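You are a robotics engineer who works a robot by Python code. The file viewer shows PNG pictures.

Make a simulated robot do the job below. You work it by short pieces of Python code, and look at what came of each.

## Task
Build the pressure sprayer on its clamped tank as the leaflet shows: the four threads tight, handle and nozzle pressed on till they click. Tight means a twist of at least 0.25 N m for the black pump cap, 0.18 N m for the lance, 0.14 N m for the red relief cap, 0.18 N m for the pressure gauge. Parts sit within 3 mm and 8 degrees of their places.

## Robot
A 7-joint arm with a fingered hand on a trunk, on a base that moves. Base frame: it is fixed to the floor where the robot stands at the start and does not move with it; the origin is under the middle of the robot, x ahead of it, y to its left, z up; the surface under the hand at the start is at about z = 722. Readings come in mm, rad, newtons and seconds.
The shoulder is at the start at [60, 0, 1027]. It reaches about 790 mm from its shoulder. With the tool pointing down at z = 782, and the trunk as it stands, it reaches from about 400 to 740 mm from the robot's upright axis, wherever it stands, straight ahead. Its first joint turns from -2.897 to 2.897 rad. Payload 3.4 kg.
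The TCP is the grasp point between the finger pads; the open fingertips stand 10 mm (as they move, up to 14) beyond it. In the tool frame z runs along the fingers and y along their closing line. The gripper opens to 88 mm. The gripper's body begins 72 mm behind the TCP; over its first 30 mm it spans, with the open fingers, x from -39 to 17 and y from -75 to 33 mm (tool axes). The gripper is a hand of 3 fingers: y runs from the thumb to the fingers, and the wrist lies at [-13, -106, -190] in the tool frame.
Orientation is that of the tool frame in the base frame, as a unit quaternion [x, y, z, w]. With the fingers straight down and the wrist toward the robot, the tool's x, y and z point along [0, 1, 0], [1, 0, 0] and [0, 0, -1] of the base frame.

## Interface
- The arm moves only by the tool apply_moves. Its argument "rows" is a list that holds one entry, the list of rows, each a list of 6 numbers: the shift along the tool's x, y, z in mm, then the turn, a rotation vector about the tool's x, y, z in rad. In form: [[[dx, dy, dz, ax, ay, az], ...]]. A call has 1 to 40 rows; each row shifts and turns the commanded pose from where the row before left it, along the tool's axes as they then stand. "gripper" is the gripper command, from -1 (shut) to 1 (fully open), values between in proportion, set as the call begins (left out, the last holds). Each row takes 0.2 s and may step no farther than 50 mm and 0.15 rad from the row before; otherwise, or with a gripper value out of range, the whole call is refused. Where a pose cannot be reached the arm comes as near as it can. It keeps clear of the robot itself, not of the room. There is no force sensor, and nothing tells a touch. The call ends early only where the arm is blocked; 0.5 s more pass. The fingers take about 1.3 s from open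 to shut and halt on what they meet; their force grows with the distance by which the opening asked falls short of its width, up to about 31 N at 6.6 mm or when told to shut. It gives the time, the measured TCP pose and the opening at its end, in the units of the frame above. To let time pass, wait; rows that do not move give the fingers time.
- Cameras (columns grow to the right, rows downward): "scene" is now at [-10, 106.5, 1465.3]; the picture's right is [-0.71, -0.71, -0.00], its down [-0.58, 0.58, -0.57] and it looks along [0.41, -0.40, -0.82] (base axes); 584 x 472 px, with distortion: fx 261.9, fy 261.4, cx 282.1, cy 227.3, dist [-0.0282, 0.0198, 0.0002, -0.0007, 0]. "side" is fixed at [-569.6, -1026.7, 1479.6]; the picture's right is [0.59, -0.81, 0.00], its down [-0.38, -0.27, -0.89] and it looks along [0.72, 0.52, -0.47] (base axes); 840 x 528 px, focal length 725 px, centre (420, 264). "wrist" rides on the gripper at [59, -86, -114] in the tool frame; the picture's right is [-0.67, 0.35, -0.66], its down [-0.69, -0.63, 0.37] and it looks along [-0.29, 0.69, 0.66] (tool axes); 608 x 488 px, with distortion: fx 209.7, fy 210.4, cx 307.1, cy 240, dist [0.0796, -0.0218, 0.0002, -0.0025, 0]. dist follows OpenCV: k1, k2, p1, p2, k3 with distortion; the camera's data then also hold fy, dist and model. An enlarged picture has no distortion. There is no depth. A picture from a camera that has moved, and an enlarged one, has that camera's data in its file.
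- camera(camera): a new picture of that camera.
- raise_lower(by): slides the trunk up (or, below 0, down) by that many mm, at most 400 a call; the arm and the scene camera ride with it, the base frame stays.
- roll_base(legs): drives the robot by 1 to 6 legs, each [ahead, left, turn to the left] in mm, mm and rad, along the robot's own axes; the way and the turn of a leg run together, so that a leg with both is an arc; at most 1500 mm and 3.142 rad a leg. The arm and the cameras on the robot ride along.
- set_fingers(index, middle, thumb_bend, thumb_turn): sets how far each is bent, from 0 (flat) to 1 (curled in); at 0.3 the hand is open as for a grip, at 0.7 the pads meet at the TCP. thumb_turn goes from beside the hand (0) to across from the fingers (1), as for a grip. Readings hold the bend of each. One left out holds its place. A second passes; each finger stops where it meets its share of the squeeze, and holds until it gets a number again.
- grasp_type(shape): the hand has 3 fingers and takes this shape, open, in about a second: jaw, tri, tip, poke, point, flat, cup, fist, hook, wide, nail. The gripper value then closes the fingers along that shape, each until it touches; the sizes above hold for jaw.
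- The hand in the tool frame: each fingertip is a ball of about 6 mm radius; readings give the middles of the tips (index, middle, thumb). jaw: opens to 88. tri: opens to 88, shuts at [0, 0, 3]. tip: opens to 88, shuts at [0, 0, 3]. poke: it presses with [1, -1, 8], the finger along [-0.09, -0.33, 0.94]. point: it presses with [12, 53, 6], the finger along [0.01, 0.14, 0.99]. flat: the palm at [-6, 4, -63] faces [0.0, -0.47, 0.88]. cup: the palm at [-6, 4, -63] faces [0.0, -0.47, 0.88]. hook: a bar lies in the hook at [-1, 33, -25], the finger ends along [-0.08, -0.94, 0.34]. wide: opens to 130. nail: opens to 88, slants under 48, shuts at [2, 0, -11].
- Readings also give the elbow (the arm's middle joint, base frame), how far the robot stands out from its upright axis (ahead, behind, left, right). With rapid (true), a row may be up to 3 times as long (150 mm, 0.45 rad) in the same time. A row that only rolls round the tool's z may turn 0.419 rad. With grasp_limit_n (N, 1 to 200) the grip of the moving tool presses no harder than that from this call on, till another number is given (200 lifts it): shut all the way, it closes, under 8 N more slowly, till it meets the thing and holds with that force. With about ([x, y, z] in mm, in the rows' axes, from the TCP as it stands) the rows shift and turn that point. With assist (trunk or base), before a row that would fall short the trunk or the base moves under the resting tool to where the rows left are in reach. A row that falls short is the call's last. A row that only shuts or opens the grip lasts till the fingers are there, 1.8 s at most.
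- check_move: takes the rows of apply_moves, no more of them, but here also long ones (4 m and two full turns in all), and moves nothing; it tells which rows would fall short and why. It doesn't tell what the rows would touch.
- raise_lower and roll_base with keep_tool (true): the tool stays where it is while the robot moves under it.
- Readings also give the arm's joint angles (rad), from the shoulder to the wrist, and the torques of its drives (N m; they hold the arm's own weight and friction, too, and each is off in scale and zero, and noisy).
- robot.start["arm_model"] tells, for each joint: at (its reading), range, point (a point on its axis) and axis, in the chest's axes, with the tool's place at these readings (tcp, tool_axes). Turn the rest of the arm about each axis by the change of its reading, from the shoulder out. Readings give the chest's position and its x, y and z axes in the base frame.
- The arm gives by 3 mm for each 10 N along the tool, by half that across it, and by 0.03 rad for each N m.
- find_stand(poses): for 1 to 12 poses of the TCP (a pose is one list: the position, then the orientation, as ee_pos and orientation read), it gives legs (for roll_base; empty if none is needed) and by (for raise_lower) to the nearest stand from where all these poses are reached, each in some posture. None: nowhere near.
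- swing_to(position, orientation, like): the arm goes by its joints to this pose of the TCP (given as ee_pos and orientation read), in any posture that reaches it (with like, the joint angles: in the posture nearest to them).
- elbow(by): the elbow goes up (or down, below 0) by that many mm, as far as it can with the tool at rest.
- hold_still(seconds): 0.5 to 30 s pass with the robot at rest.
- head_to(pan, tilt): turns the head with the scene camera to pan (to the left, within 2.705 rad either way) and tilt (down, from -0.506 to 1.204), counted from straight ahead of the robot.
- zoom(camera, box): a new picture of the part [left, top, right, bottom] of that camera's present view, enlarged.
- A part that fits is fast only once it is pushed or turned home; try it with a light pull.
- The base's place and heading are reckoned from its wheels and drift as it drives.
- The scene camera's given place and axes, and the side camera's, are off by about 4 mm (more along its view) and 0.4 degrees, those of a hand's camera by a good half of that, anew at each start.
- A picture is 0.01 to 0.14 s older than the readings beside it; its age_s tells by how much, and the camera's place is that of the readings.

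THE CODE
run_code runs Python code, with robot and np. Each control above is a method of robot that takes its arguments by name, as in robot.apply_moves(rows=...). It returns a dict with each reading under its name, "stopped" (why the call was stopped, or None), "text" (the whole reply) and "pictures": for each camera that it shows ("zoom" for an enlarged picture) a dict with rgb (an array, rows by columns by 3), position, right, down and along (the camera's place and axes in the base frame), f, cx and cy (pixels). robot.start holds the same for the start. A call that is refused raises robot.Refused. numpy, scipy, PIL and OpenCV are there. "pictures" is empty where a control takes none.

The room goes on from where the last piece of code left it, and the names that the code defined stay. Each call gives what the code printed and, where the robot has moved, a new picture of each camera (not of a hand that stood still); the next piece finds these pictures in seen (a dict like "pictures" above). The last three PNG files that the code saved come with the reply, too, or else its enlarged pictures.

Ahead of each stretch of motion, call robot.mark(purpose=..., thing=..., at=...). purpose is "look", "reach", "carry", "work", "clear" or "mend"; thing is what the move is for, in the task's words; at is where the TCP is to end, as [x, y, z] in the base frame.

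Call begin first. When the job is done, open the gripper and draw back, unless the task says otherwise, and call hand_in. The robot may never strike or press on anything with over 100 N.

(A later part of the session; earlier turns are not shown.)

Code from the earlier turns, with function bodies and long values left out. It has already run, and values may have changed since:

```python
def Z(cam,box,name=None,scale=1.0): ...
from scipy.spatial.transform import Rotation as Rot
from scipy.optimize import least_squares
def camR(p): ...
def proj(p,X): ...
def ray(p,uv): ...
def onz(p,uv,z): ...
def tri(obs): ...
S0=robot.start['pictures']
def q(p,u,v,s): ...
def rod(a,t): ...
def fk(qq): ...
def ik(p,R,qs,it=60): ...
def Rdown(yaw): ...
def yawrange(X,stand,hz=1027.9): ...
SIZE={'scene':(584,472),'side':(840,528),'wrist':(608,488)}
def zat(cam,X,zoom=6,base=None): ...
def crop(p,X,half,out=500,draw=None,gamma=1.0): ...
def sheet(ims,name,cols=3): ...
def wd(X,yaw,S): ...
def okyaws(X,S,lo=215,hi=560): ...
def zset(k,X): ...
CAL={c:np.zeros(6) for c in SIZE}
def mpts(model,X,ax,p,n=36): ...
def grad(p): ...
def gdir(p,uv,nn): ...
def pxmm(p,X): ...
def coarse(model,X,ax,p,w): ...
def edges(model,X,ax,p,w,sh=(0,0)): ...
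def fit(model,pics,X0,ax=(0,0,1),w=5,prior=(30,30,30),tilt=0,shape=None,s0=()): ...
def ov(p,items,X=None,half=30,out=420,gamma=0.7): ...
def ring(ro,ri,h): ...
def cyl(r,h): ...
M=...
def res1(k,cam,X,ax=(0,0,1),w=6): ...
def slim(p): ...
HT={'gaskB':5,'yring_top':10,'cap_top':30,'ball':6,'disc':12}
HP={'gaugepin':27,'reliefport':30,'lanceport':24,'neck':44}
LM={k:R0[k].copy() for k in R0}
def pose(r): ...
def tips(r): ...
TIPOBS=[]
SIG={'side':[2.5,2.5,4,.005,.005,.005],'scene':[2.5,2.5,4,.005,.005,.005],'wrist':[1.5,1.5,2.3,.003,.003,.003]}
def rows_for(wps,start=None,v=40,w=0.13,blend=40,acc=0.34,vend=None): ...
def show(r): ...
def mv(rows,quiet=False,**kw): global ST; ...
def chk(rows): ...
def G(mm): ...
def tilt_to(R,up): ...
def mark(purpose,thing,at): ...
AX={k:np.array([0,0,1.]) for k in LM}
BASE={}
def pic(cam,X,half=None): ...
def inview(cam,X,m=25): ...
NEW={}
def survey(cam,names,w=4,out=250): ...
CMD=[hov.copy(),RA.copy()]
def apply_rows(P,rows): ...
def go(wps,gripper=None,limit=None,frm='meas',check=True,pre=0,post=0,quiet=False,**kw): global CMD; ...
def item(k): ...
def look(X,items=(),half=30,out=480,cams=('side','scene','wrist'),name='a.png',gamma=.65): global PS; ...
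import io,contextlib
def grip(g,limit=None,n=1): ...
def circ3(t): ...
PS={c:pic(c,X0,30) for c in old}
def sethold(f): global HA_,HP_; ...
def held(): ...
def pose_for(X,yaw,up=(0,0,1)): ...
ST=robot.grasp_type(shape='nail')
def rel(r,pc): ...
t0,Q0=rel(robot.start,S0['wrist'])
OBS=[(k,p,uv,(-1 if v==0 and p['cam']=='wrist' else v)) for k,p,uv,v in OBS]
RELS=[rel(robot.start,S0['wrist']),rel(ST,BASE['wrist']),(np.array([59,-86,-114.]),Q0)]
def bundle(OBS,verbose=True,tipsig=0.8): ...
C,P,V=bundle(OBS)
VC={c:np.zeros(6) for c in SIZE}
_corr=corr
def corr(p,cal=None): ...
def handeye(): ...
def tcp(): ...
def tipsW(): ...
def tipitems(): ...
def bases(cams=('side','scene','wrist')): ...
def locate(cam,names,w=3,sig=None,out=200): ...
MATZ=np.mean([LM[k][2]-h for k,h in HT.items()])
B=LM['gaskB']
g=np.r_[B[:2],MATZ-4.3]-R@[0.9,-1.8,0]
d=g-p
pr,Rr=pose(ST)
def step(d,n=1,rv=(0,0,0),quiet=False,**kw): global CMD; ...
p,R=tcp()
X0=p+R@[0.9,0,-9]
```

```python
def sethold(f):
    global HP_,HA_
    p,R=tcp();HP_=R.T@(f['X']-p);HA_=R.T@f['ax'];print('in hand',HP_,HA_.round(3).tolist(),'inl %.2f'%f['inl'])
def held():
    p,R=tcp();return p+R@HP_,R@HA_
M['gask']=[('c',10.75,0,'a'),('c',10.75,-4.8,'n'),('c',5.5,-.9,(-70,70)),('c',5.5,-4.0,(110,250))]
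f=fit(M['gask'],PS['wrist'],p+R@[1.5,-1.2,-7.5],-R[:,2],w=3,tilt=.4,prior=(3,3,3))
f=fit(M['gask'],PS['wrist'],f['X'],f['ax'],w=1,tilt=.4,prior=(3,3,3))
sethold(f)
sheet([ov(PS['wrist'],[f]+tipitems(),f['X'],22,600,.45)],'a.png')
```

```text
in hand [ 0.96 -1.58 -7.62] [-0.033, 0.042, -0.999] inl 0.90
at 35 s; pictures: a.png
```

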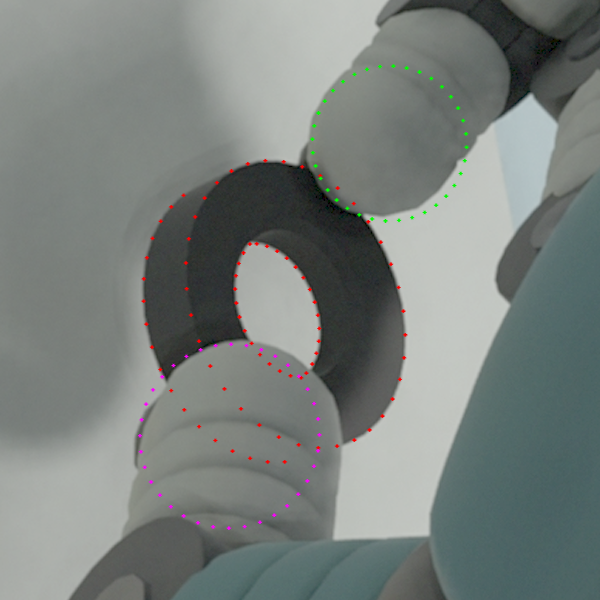

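```python
tgt=LM['gaugepin']
pf,Rf=pose_for(tgt+[0,0,4.8+5],-55)
go([((392,-125,870),Rdown(-55)),((350,-165,950),Rdown(-55)),(pf+[0,0,35],Rf),(pf,Rf)],frm='cmd',blend=[60,50,25],v=36,vend=.2)
bases();locate('wrist',['gaugepin','reliefport','neck'])
X,a=held();look(X-[0,0,8],[dict(X=X,ax=a,model=M['gask']),item('gaugepin')],26)
```

```text
t 38.9 pos [ 253.3 -294.2  910.9] yaw -54.9 z-axis [-0.005, -0.05, -0.999] gap 14.6 stopped None 
  tips [[2.6, 12.1, -9.7], [-7.1, -3.4, -45.2], [2.5, -16.0, -10.4]] q [0.518, -0.171, -0.496, 2.492, -0.478, 0.129, 0.365] 
  tq [0.38, -3.49, 0.69, -4.19, -0.01, -0.5, 0.11] chest z 1026.6
  rows 15 meas-goal [-0.56  1.94  0.65] [0.19 0.12 0.05] meas-cmd [-0.56  1.94  0.65] [0.19 0.12 0.05]
locate wrist [ 0.58 -0.37  1.94] [-0.02 -0.04  0.02] {'gaugepin': 0.18, 'reliefport': 0.05, 'neck': 0.15}
at 39 s; pictures: scene, wrist, side, a.png
```

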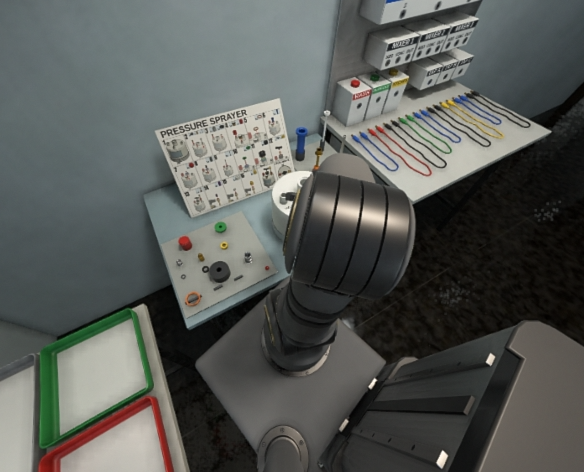

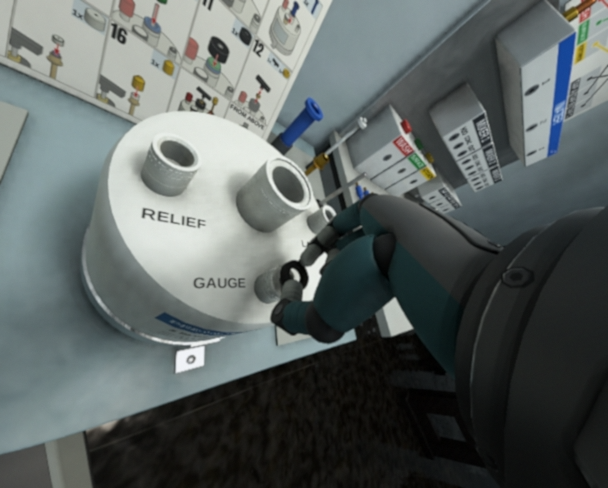

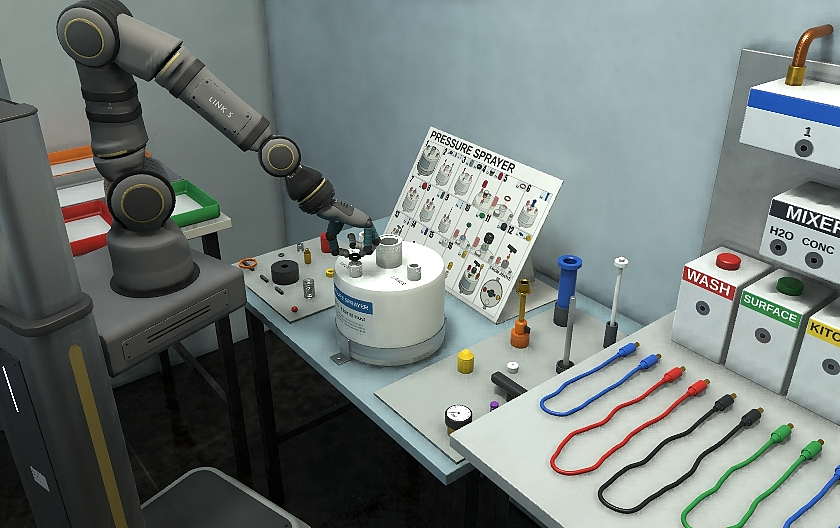

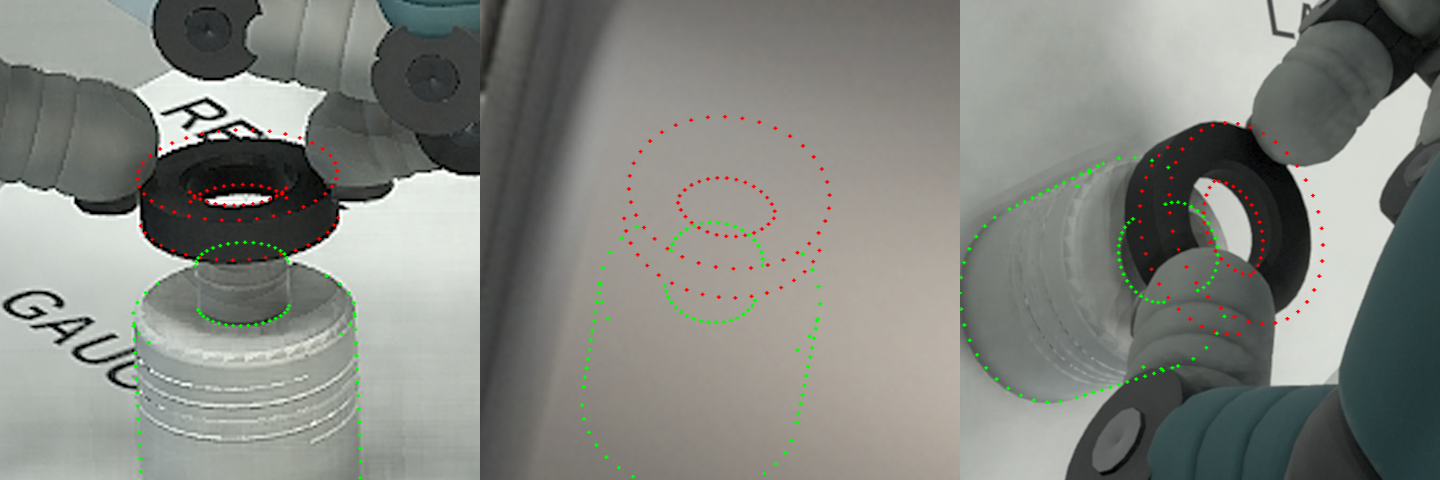

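```python
def fitheld(model,cams=('side','wrist'),w=2.5,tilt=.25,prior=(6,6,6),half=22,extra=(),dz=-3,name='a.png',out=500,gamma=.5):
    X,a=held();ps=[PS[c] for c in cams]
    f=fit(model,ps,X,a,w=w,tilt=tilt,prior=prior);f=fit(model,ps,f['X'],f['ax'],w=1,tilt=tilt,prior=prior)
    sethold(f);print('world',f['X'],f['ax'].round(3).tolist())
    sheet([ov(p,[f]+list(extra),f['X']+[0,0,dz],half,out,gamma) for p in ps],name);return f
f=fitheld(M['gask'],extra=[item('gaugepin')]);print(f['X']-f['ax']*4.8-LM['gaugepin'])
```

```text
in hand [ 2.   -1.71 -6.49] [-0.005, 0.027, -1.0] inl 0.79
world [ 254.45 -293.31  916.66] [0.017, 0.026, 1.0]
[0.6  0.46 3.9 ]
at 39 s; pictures: a.png
```

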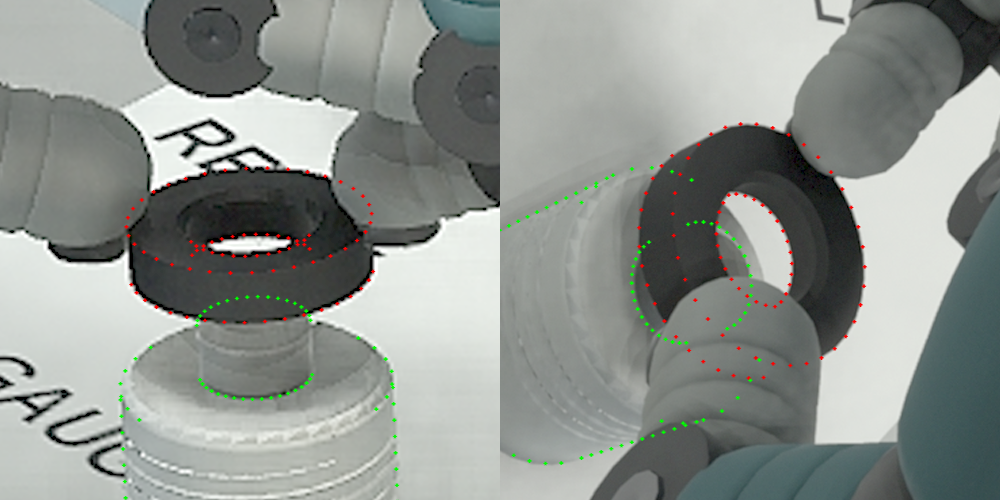

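```python
d=LM['gaugepin']-(f['X']-f['ax']*4.8)
pc,Rc=CMD
go([(pc+[d[0],d[1],-2],Rc),(pc+[d[0],d[1],d[2]-5.4],Rc)],frm='cmd',v=2.6,blend=.5,acc=1)
bases();locate('wrist',['reliefport','neck'])
X,a=held();look(X-[0,0,6],[dict(X=LM['gaugepin']-[0,0,1.2],ax=(0,0,1),model=M['gask'])],22,cams=('side','wrist'))
```

```text
t 40.2 pos [ 253.1 -296.2  902.5] yaw -54.9 z-axis [-0.005, -0.05, -0.999] gap 14.7 stopped None 
  tips [[2.6, 12.1, -9.7], [-7.1, -3.4, -45.2], [2.5, -16.0, -10.4]] q [0.517, -0.133, -0.506, 2.498, -0.471, 0.086, 0.363] 
  tq [0.21, -3.51, 0.4, -4.29, 0.02, -0.61, 0.1] chest z 1026.6
  rows 4 meas-goal [-0.16  0.4   1.55] [0.19 0.12 0.05] meas-cmd [-0.16  0.4   1.55] [0.19 0.12 0.05]
locate wrist [-0.24  0.09  1.23] [0.03 0.03 0.01] {'reliefport': 0.12, 'neck': 0.21}
at 40 s; pictures: scene, wrist, side, a.png
```

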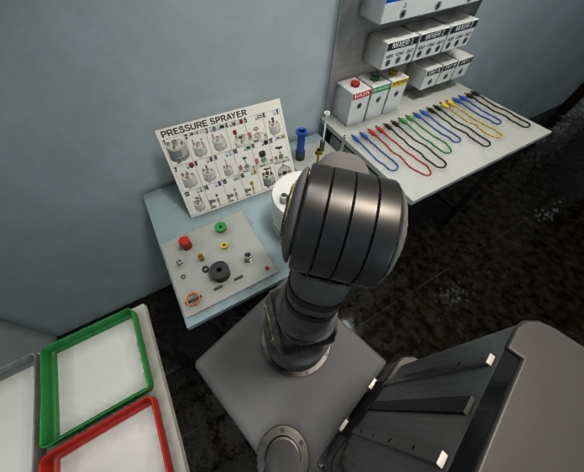

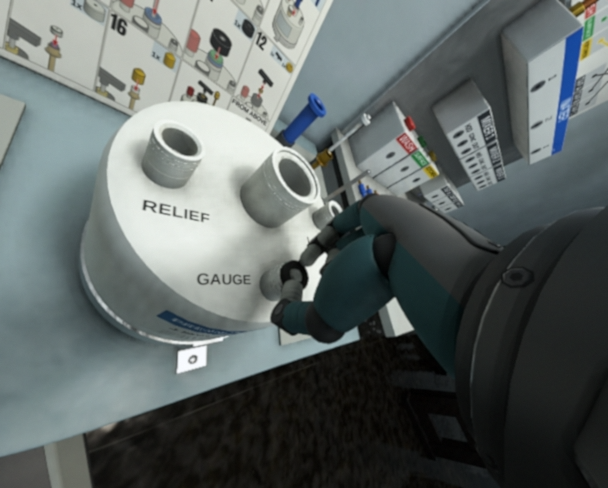

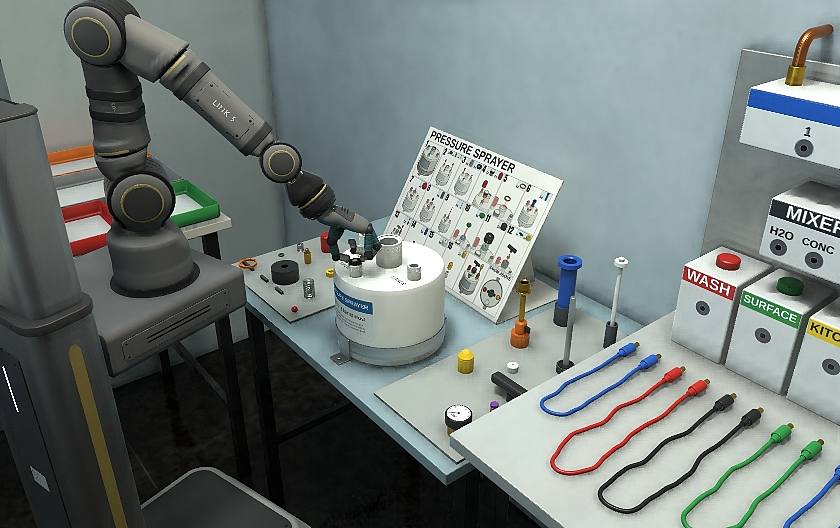

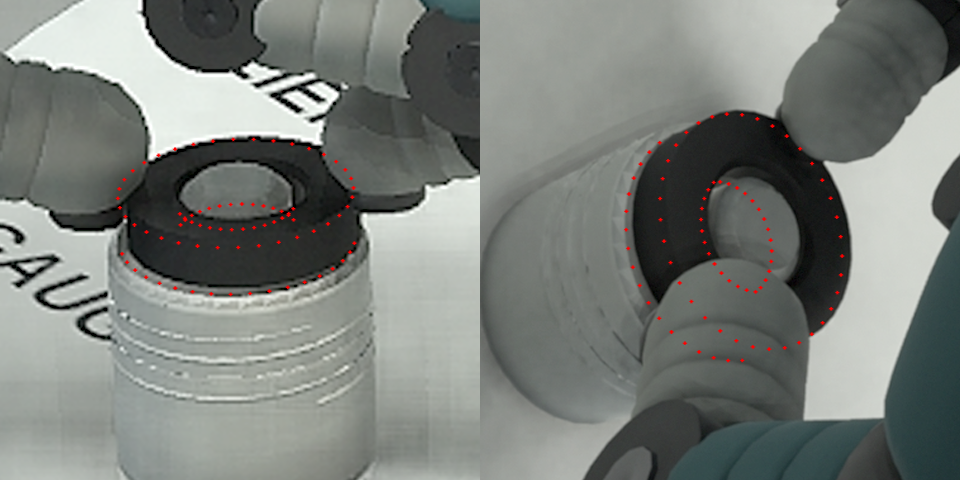

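```python
mark('clear','black seal for the gauge',CMD[0]+[0,0,40])
grip(G(32))
PO=LM['poppet_top'];R1=Rdown(-55)
mark('reach','brass poppet',PO-[0,0,13])
pc,Rc=CMD
go([(pc+[0,0,55],R1),((375,-140,950),R1),(PO+[0,-8,70],R1),(PO+[0,0,30],R1)],frm='cmd',blend=[25,70,25])
ST=robot.grasp_type(shape='jaw');show(ST)
bases();L=locate('wrist',['red_top','yring_top','green','spS_top','poppet_top','gaskA'])
ps=[pic('side',LM['gaugepin']),pic('scene',LM['gaugepin'])]
f=fit(M['gaskA'],ps,LM['gaugepin']-[0,0,1.2],w=2,tilt=.2);print(f['X']-LM['gaugepin'],f['ax'])
sheet(L+[ov(p,f,half=20,out=200) for p in ps],'a.png',8)
```

```text
t 41.5 pos [ 253.3 -296.5  902.4] yaw -54.9 z-axis [-0.005, -0.05, -0.999] gap 31.4 stopped None 
  tips [[1.1, 22.4, -9.6], [-7.3, -2.9, -41.0], [0.7, -23.1, -11.2]] q [0.517, -0.133, -0.506, 2.498, -0.471, 0.086, 0.363] 
  tq [0.13, -4.08, 0.38, -4.18, 0.02, -0.48, 0.07] chest z 1026.6
t 44.8 pos [445.6  15.8 793.2] yaw -55.0 z-axis [0.0, 0.0, -1.0] gap 32.3 stopped None 
  tips [[1.1, 22.4, -9.6], [-7.3, -2.9, -41.0], [0.8, -22.7, -11.5]] q [0.175, 0.546, 0.496, 2.162, -1.419, 0.852, 2.391] 
  tq [-0.16, -8.74, 1.08, -2.59, -0.29, 0.24, 0.1] chest z 1026.8
  rows 14 meas-goal [ 0.8  -0.12  1.5 ] [0.   0.   0.02] meas-cmd [ 0.8  -0.12  1.5 ] [-0.   -0.    0.02]
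t 45.7 pos [445.2  16.  792.8] yaw -55.0 z-axis [0.002, 0.001, -1.0] gap 83.1 stopped None 
  tips [[4.2, 45.8, 3.9], [-8.8, 42.1, 4.1], [1.4, -50.7, 1.2]] q [0.173, 0.546, 0.496, 2.164, -1.421, 0.852, 2.395] 
  tq [-0.13, -8.74, 1.4, -2.9, -0.24, 0.35, 0.09] chest z 1026.8
locate wrist [-0.28 -0.52  0.34] [-0.09  0.16  0.02] {'red_top': 0.13, 'yring_top': 0.28, 'green': 0.22, 'spS_top': 0.15, 'poppet_top': 0.11, 'gaskA': 0.39}
[ 0.31 -0.42 -1.12] [-0.   -0.01  1.  ]
at 46 s; pictures: scene, wrist, side, a.png
```

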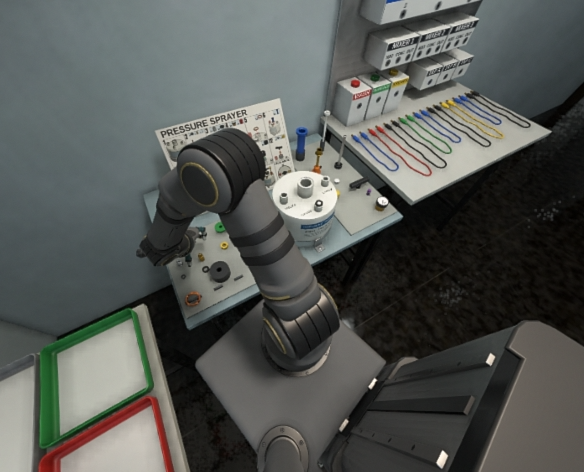

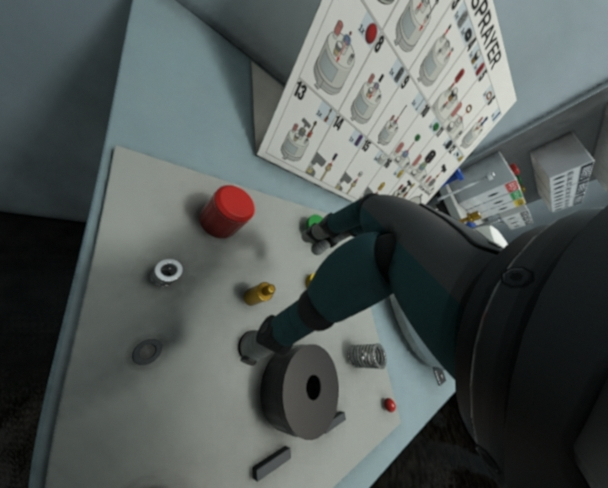

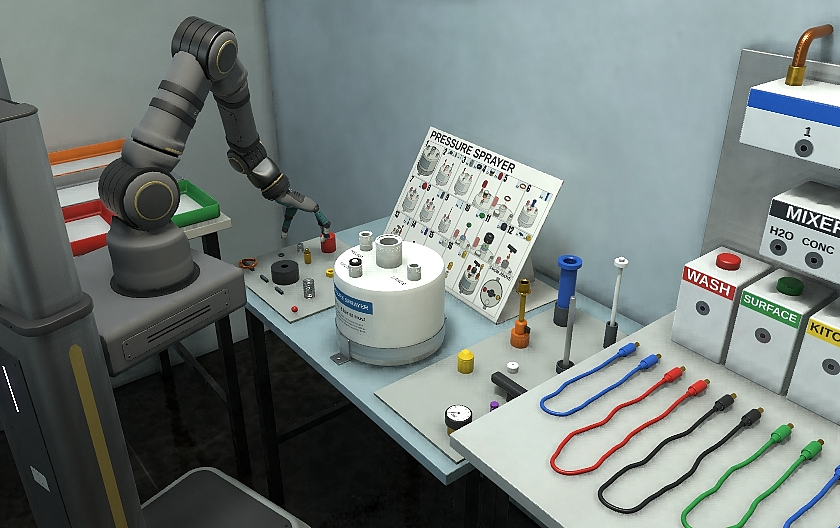

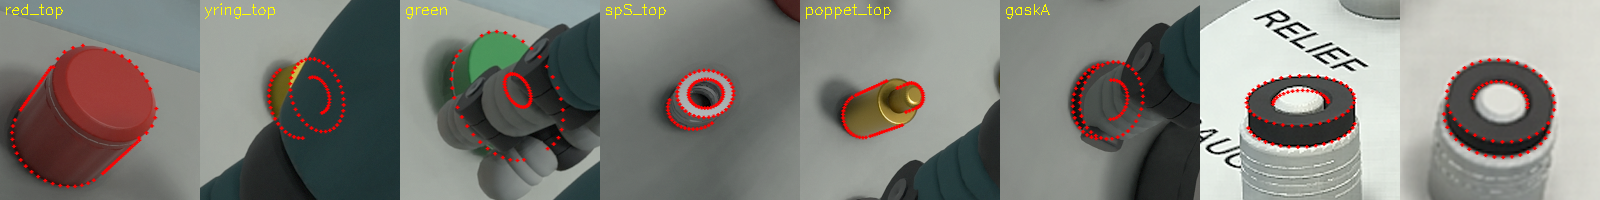

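```python
def goto(wps,**kw):
    """waypoints are true tool poses; corrected by the present offset between command and camera-located pose"""
    p,R=tcp();dp=CMD[0]-p
    go([(np.array(a,float)+dp,b) for a,b in wps],frm='cmd',**kw)
g=np.r_[PO[:2],MATZ+22.8]-R1@[-1.9,1.0,0]
go([(g+[0,0,22],R1),(g,R1)],frm='cmd',gripper=G(25),v=11,blend=8,acc=.4,vend=.3)
bases();locate('wrist',['red_top','spS_top','poppet_top'])
p,R=tcp();print(R.T@(PO-p))
look(PO-[0,0,15],[item('poppet_top')]+tipitems(),28,out=420)
```

```text
t 47.4 pos [445.9  19.3 750.5] yaw -55.0 z-axis [-0.001, 0.002, -1.0] gap 24.3 stopped None 
  tips [[5.0, 16.7, 3.4], [-9.1, 17.0, 3.0], [-0.2, -18.7, 2.7]] q [0.115, 0.691, 0.431, 2.124, -1.552, 0.846, 2.534] 
  tq [-0.27, -9.55, 1.15, -2.66, -0.27, 0.37, 0.1] chest z 1026.8
  rows 6 meas-goal [0.11 1.47 1.47] [0.11 0.03 0.02] meas-cmd [0.11 1.47 1.47] [0.11 0.03 0.02]
locate wrist [ 0.34 -0.38  1.15] [-0.02 -0.04 -0.03] {'red_top': 0.05, 'spS_top': 0.12, 'poppet_top': 0.03}
[ -2.5    0.9  -11.54]
at 47 s; pictures: scene, wrist, side, a.png
```

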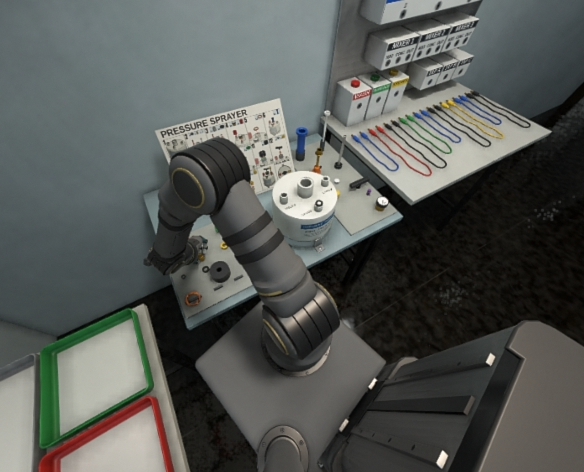

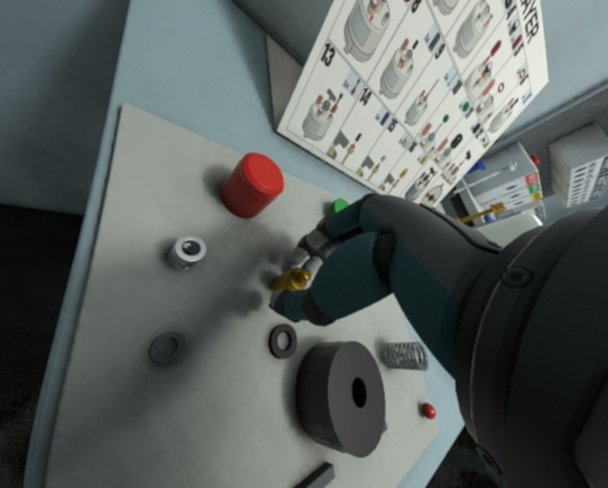

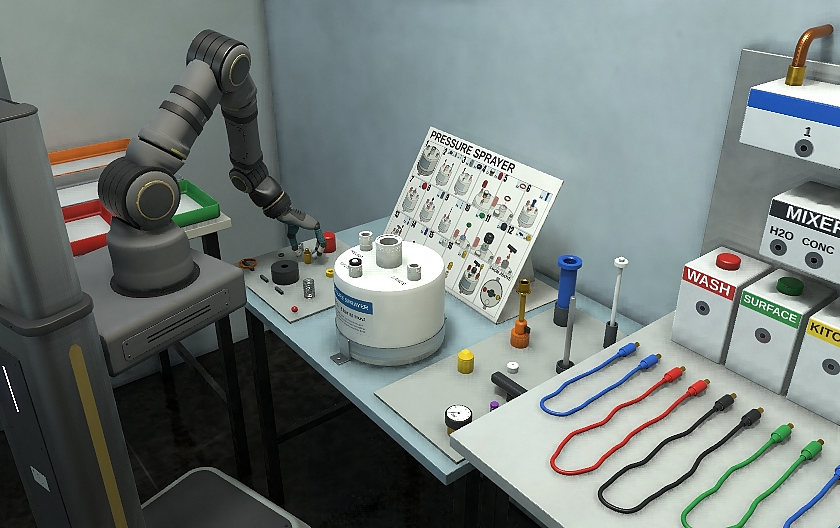

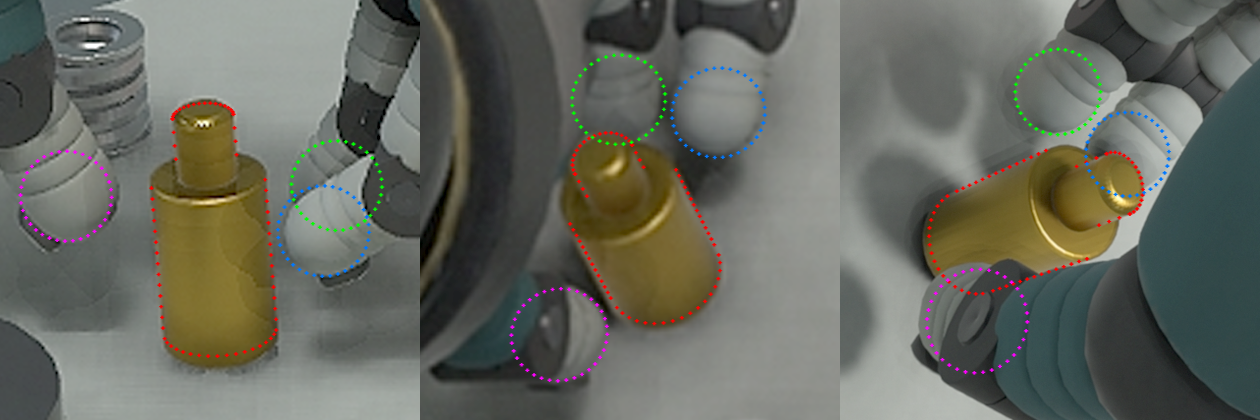

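```python
grip(-1,6)
mark('carry','brass poppet',LM['reliefport']+[0,0,14])
step([0,0,24],3)
bases();locate('wrist',['red_top','spS_top','gaskA'])
p,R=tcp();HP_=np.array([-2.3,.6,-11.6]);HA_=np.array([0,0,-1.])
X,a=held();PS={c:pic(c,X-[0,0,15],30) for c in('side','scene','wrist')}
f=fitheld(M['poppet_top'],cams=('side','scene','wrist'),dz=-16,half=26,out=420)
```

```text
t 48.8 pos [445.9  19.3 750.7] yaw -55.0 z-axis [0.0, 0.0, -1.0] gap 8.0 stopped None 
  tips [[4.6, 9.8, 3.0], [-10.4, 10.1, 3.7], [-0.1, -9.8, 2.6]] q [0.115, 0.691, 0.431, 2.124, -1.552, 0.846, 2.534] 
  tq [0.22, -10.2, 1.4, -2.31, -0.17, 0.36, 0.03] chest z 1026.8
t 49.9 pos [445.3  18.1 774.5] yaw -55.0 z-axis [0.002, 0.001, -1.0] gap 6.3 stopped None 
  tips [[4.6, 9.8, 3.0], [-10.4, 10.1, 3.7], [-0.1, -9.8, 2.6]] q [0.136, 0.609, 0.457, 2.149, -1.478, 0.845, 2.461] 
  tq [0.35, -10.19, 1.65, -2.57, -0.15, 0.46, 0.02] chest z 1026.8
locate wrist [-0.83 -0.44  0.74] [-0.09  0.04  0.02] {'red_top': 0.17, 'spS_top': 0.1, 'gaskA': 0.37}
in hand [ -3.15   1.15 -10.03] [-0.039, 0.017, -0.999] inl 0.74
world [444.42  15.32 783.65] [-0.025, -0.037, 0.999]
at 50 s; pictures: scene, wrist, side, a.png
```

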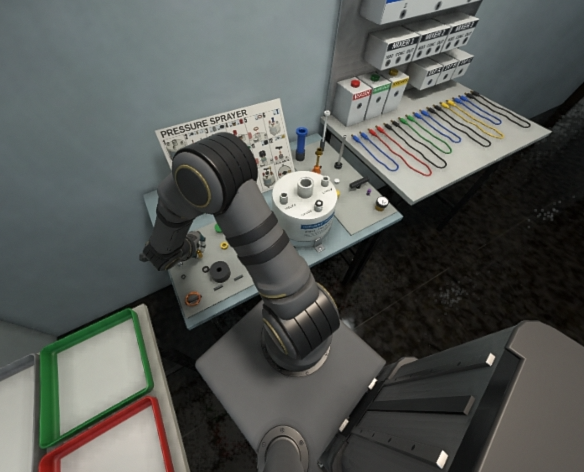

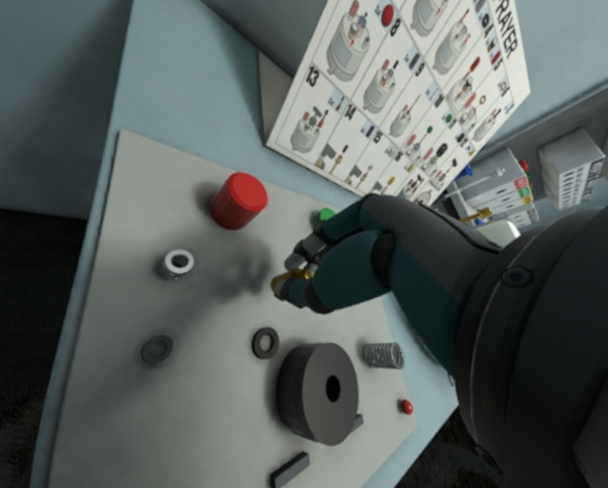

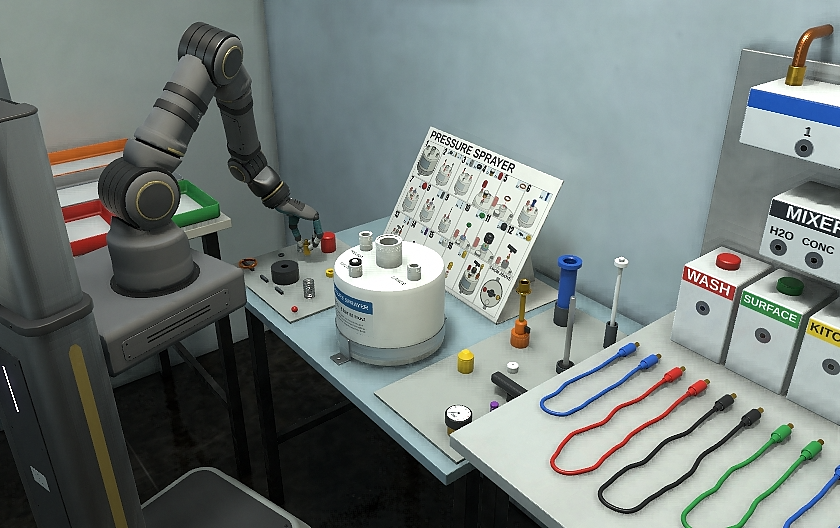

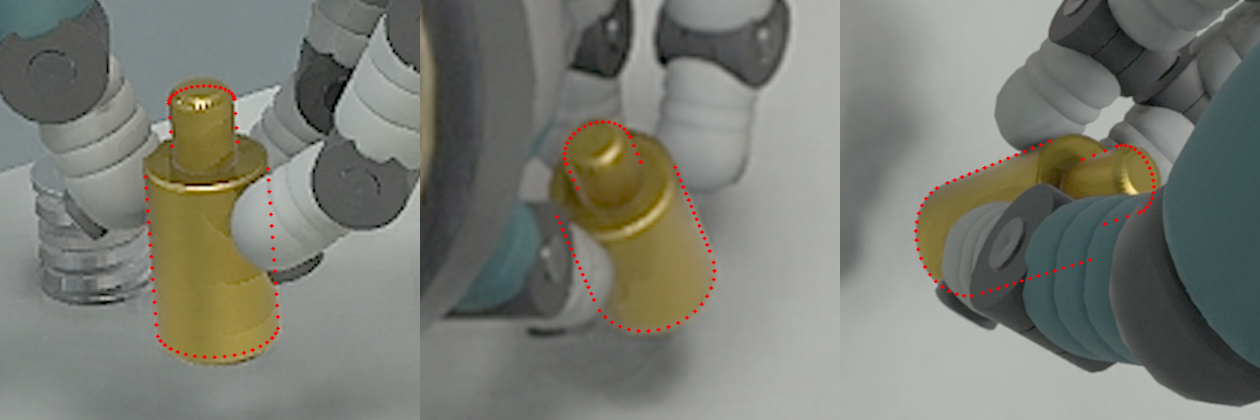

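```python
M['pop']=[('c',4,-1,'f'),('s',4,-2,-8),('c',7.5,-11.2,(-120,120)),('s',7.5,-12,-33),('c',6.6,-35.2,(-60,60))]
f=fitheld(M['pop'],cams=('side','scene','wrist'),dz=-16,half=26,out=420,w=1.5)
tgt=LM['reliefport'];HL=35.5
pf,Rf=pose_for(tgt+[0,0,HL+5],-55)
go([((430,-10,880),Rdown(-55)),((385,-140,975),Rdown(-55)),(pf+[0,0,35],Rf),(pf,Rf)],frm='cmd',blend=[60,50,25],v=38,vend=.2)
bases();locate('wrist',['reliefport','neck','lanceport'])
X,a=held();PS={c:pic(c,X-[0,0,25],35) for c in('side','scene','wrist')}
f=fitheld(M['pop'],dz=-28,half=32,extra=[item('reliefport')]);print('bottom-target',f['X']-f['ax']*HL-tgt)
```

```text
in hand [ -3.41   1.28 -11.05] [-0.048, 0.023, -0.999] inl 0.71
world [444.28  15.06 784.67] [-0.029, -0.047, 0.998]
t 53.2 pos [ 345.  -242.3  939.1] yaw -54.9 z-axis [-0.027, -0.042, -0.999] gap 8.7 stopped None 
  tips [[4.6, 9.8, 3.0], [-9.4, 11.4, 4.2], [0.2, -10.1, 1.8]] q [0.627, -0.131, 0.009, 2.351, -0.703, 0.379, 0.915] 
  tq [0.49, -4.79, 0.33, -4.44, -0.17, -0.42, 0.09] chest z 1026.8
  rows 14 meas-goal [ 0.83 -0.7  -0.33] [0.27 0.04 0.05] meas-cmd [ 0.83 -0.7  -0.33] [0.27 0.04 0.05]
locate wrist [0.12 0.13 0.41] [-0.    0.01  0.04] {'reliefport': 0.93, 'neck': 2.42, 'lanceport': 0.04}
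in hand [ -2.73   0.27 -12.81] [-0.011, 0.025, -1.0] inl 0.64
world [ 343.18 -243.91  951.8 ] [0.032, 0.015, 0.999]
bottom-target [-0.37 -0.36  6.17]
at 53 s; pictures: scene, wrist, side, a.png
```

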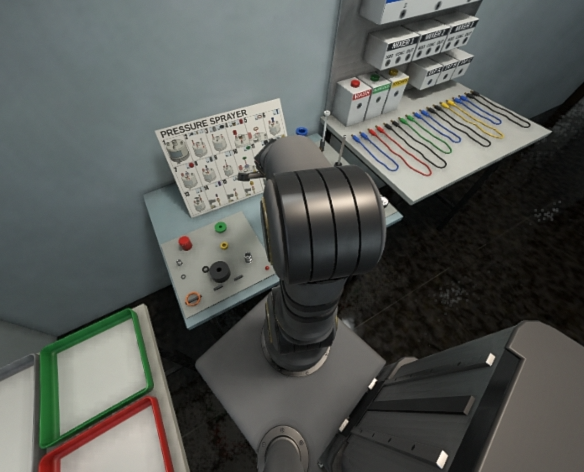

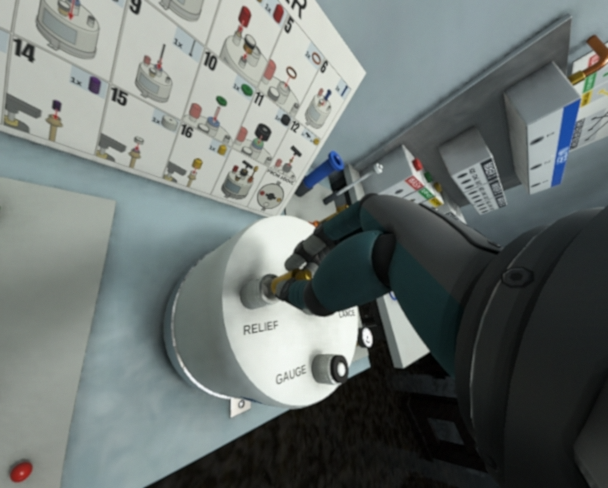

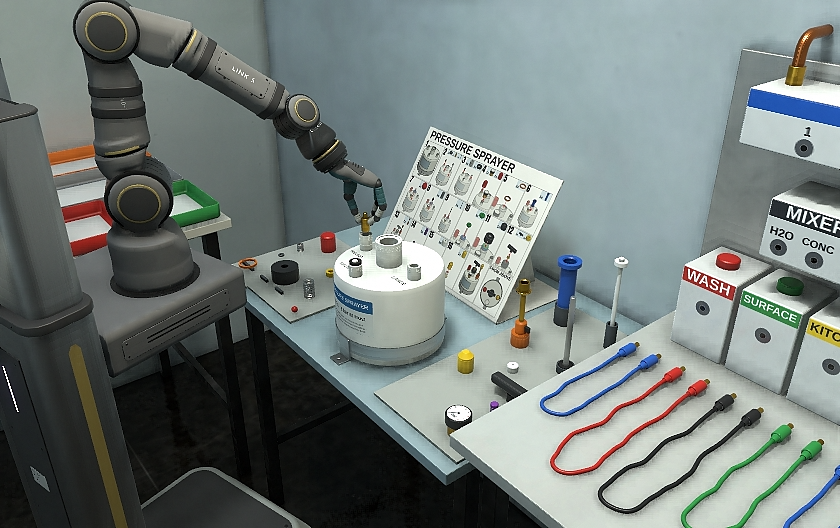

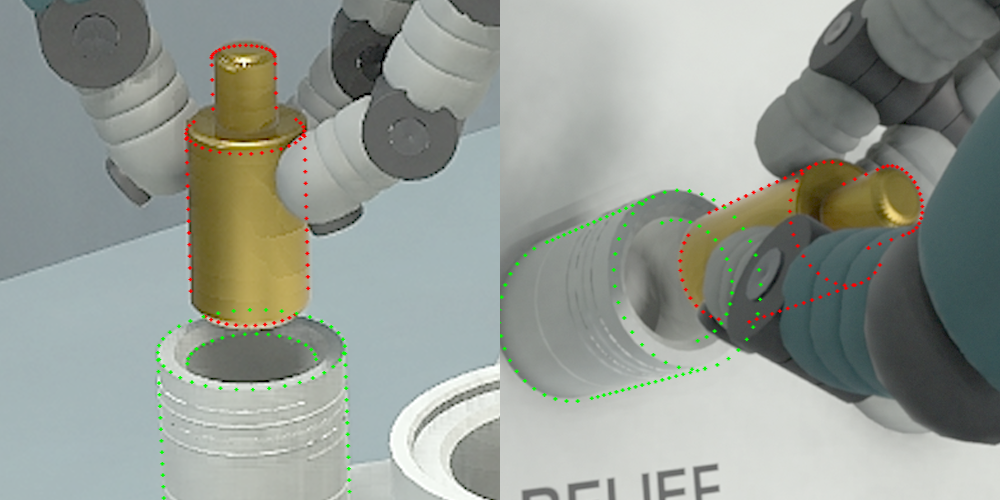

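```python
pc,Rc=CMD
go([(pc+[.15,.25,-4],Rc),(pc+[.15,.25,-17.3],Rc)],frm='cmd',v=4.5,blend=1,acc=.7)
bases(('side',));p=pic('side',tgt);im1=ov(p,item('reliefport'),tgt+[0,0,5],30,420)
sheet([im1],'a.png')
```

```text
t 54.5 pos [ 343.5 -241.7  922.2] yaw -54.9 z-axis [-0.027, -0.042, -0.999] gap 8.2 stopped None 
  tips [[4.6, 9.8, 3.0], [-9.4, 11.4, 4.2], [0.2, -10.1, 1.8]] q [0.653, -0.091, 0.035, 2.377, -0.822, 0.332, 1.042] 
  tq [0.63, -5.02, 0.19, -4.24, -0.18, -0.31, 0.09] chest z 1026.8
  rows 5 meas-goal [-0.82 -0.35  0.07] [0.27 0.04 0.05] meas-cmd [-0.82 -0.35  0.07] [0.27 0.04 0.05]
at 54 s; pictures: scene, wrist, side, a.png
```

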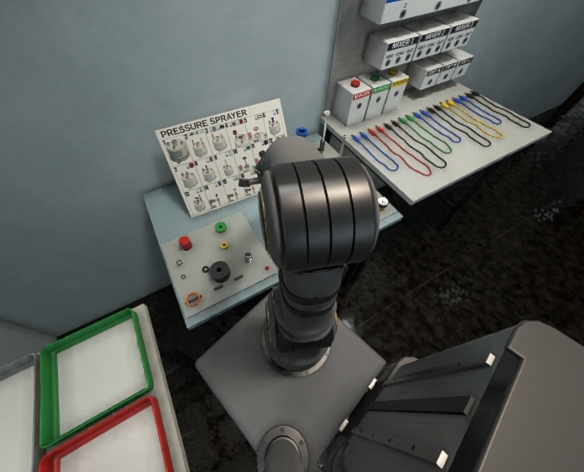

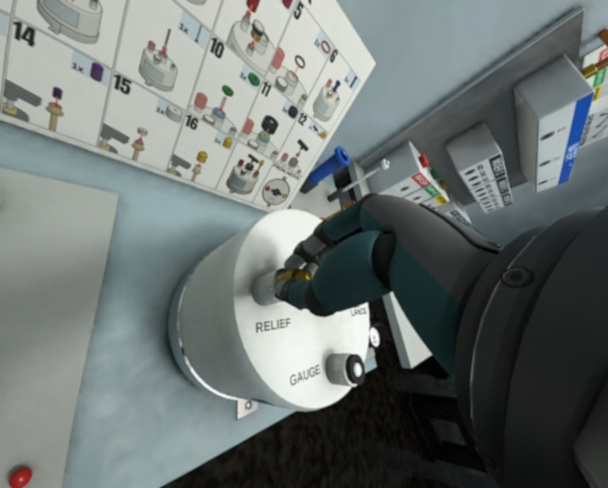

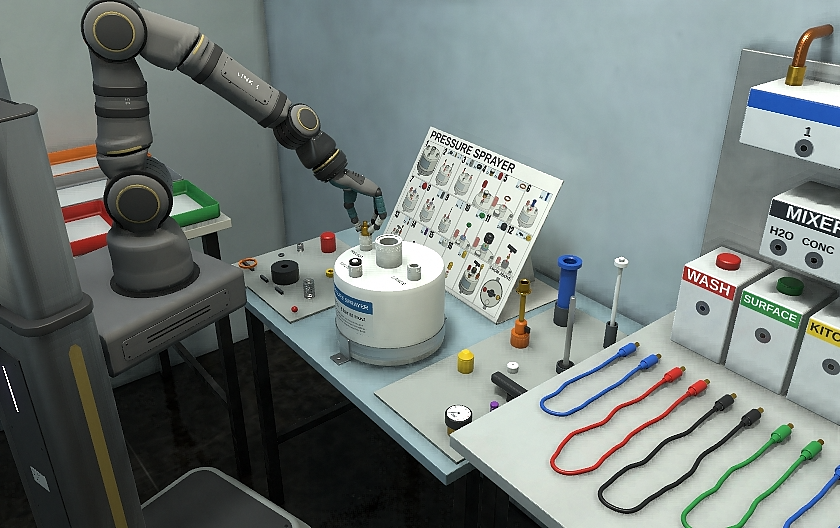

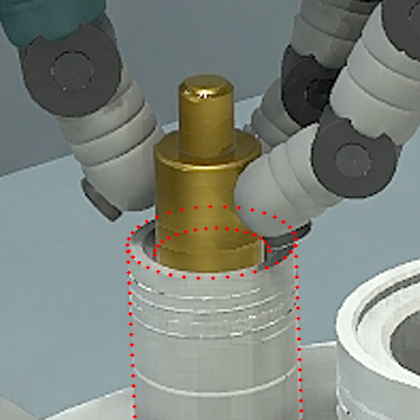

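```python
mark('clear','brass poppet',CMD[0]+[0,0,70])
grip(G(26))
pc,Rc=CMD
go([(pc+[0,0,35],Rc),(pc+[45,-10,80],Rdown(-25))],frm='cmd',blend=20,v=30)
bases()
ps=[pic('side',tgt),pic('wrist',tgt,30)]
M['pop_in']=[('c',4,-1,'f'),('s',4,-2,-8),('c',7.5,-11.2,(-120,120)),('s',7.5,-12,-15)]
f=fit(M['pop_in'],ps[0],tgt+[0,0,17],w=6,prior=(.5,.5,20));print(f['X']-tgt)
sheet([ov(p,[f,item('reliefport')],tgt+[0,0,2],28,400) for p in ps],'a.png')
# dip tube's lean, in its holder
M['dipfull']=[('c',5,-1,'f'),('c',12,-6,(-130,130)),('c',12,-14,'n'),('s',4,-28,-75),('s',4,-75,-125)]
ps=[pic(c,LM['dip']-[0,0,80],110) for c in('side','scene')]
f=fit(M['dipfull'],ps,LM['dip'],(0.01,0.01,1),w=1,tilt=.2);f=fit(M['dipfull'],ps,f['X'],f['ax'],w=1,tilt=.2);print(f['X'],f['ax'].round(4).tolist());AX['dip']=f['ax']
sheet([ov(p,f,LM['dip']-[0,0,90],105,600) for p in ps],'b.png')
```

```text
t 55.9 pos [ 343.6 -242.1  922. ] yaw -54.8 z-axis [-0.027, -0.042, -0.999] gap 24.8 stopped None 
  tips [[5.2, 19.2, 3.0], [-10.5, 18.9, 2.8], [-0.5, -19.5, 3.1]] q [0.653, -0.089, 0.035, 2.375, -0.824, 0.33, 1.044] 
  tq [0.09, -5.38, 0.0, -4.4, -0.09, -0.27, 0.07] chest z 1026.8
t 57.8 pos [ 390.2 -252.  1003.5] yaw -25.2 z-axis [0.004, 0.0, -1.0] gap 25.2 stopped None 
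  tips [[5.2, 19.2, 3.0], [-10.5, 18.9, 2.8], [-0.5, -19.5, 3.1]] q [0.314, -0.065, -0.435, 2.051, 0.318, 0.552, -0.541] 
  tq [0.02, -5.41, -0.07, -5.16, 0.23, -0.31, 0.03] chest z 1026.8
  rows 7 meas-goal [ 0.88 -0.65  1.37] [ 0.03 -0.25 -0.16] meas-cmd [ 0.88 -0.65  1.37] [ 0.03 -0.25 -0.16]
[-0.05  0.08 18.2 ]
[ 554.07 -651.93  895.95] [-0.0367, -0.0123, 0.9993]
at 58 s; pictures: scene, wrist, side, a.png, b.png
```

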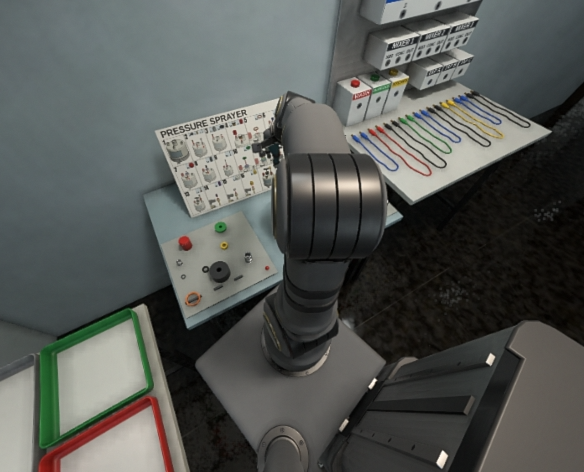

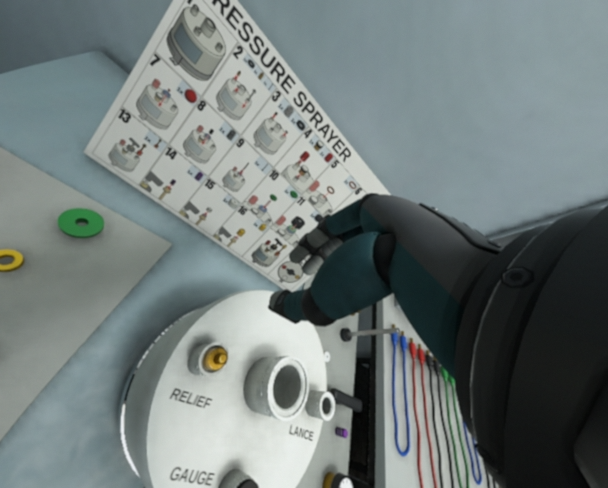

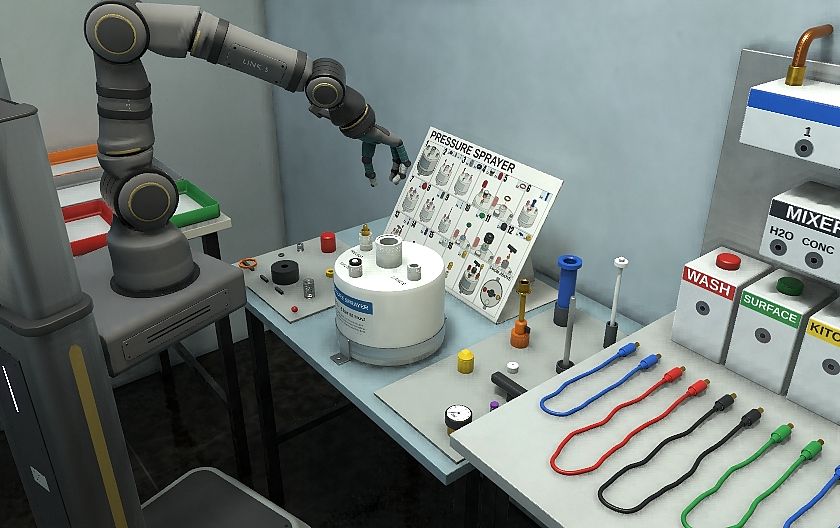

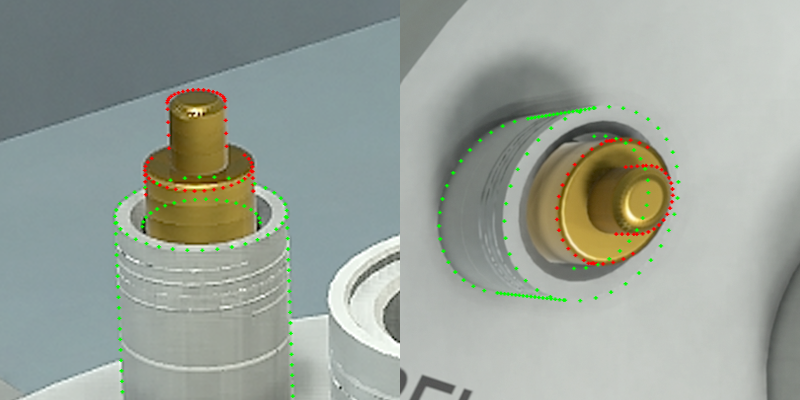

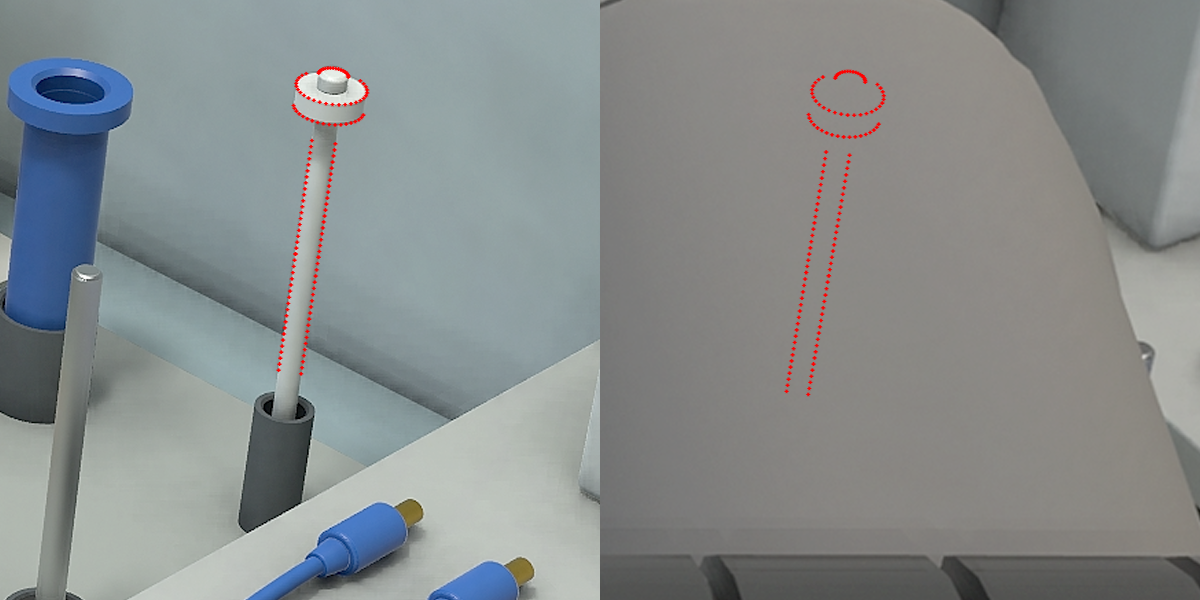

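```python
AX['dip']=np.array([0,0,1.]);LM['pop_in']=tgt+[0,0,18.2];M['pop_in']=M['pop_in']+[('s',12,-20,-47),('c',12,-48.2,'n')];AX['pop_in']=np.array([0,0,1.])
LM['gaugegask']=LM['gaugepin'].copy();AX['gaugegask']=np.array([0,0,1.]);M['gaugegask']=[('s',12,-8,-26),('c',12,-27,'n'),('c',10.75,-1.2,'a'),('c',10.75,-6,'n')]
th=-0.26;Vm=np.array([[np.sin(th)/th,-(1-np.cos(th))/th],[(1-np.cos(th))/th,np.sin(th)/th]])
leg=np.linalg.solve(Vm,[-71,-287]);print(leg)
mark('reach','white dip tube',LM['dip']-[0,0,7])
ST=robot.roll_base(legs=[[float(leg[0]),float(leg[1]),th]]);show(ST);print(ST['robot x, y, heading'],ST['stands out'],ST['chest position'])
```

```text
[ -33.29 -294.61]
t 60.1 pos [ 241.2 -630.7 1003. ] yaw -39.8 z-axis [0.003, -0.001, -1.0] gap 25.2 stopped None 
  tips [[5.2, 19.2, 3.0], [-10.5, 18.9, 2.8], [-0.5, -19.5, 3.1]] q [0.314, -0.065, -0.435, 2.051, 0.318, 0.552, -0.539] 
  tq [0.06, -5.75, 0.2, -4.95, 0.19, -0.4, 0.05] chest z 1025.6
[-72.0, -290.3, -0.255] [434.0, 270.0, 262.0, 289.0] [-70.6, -287.6, 1025.6]
at 60 s; pictures: scene, wrist, side
```

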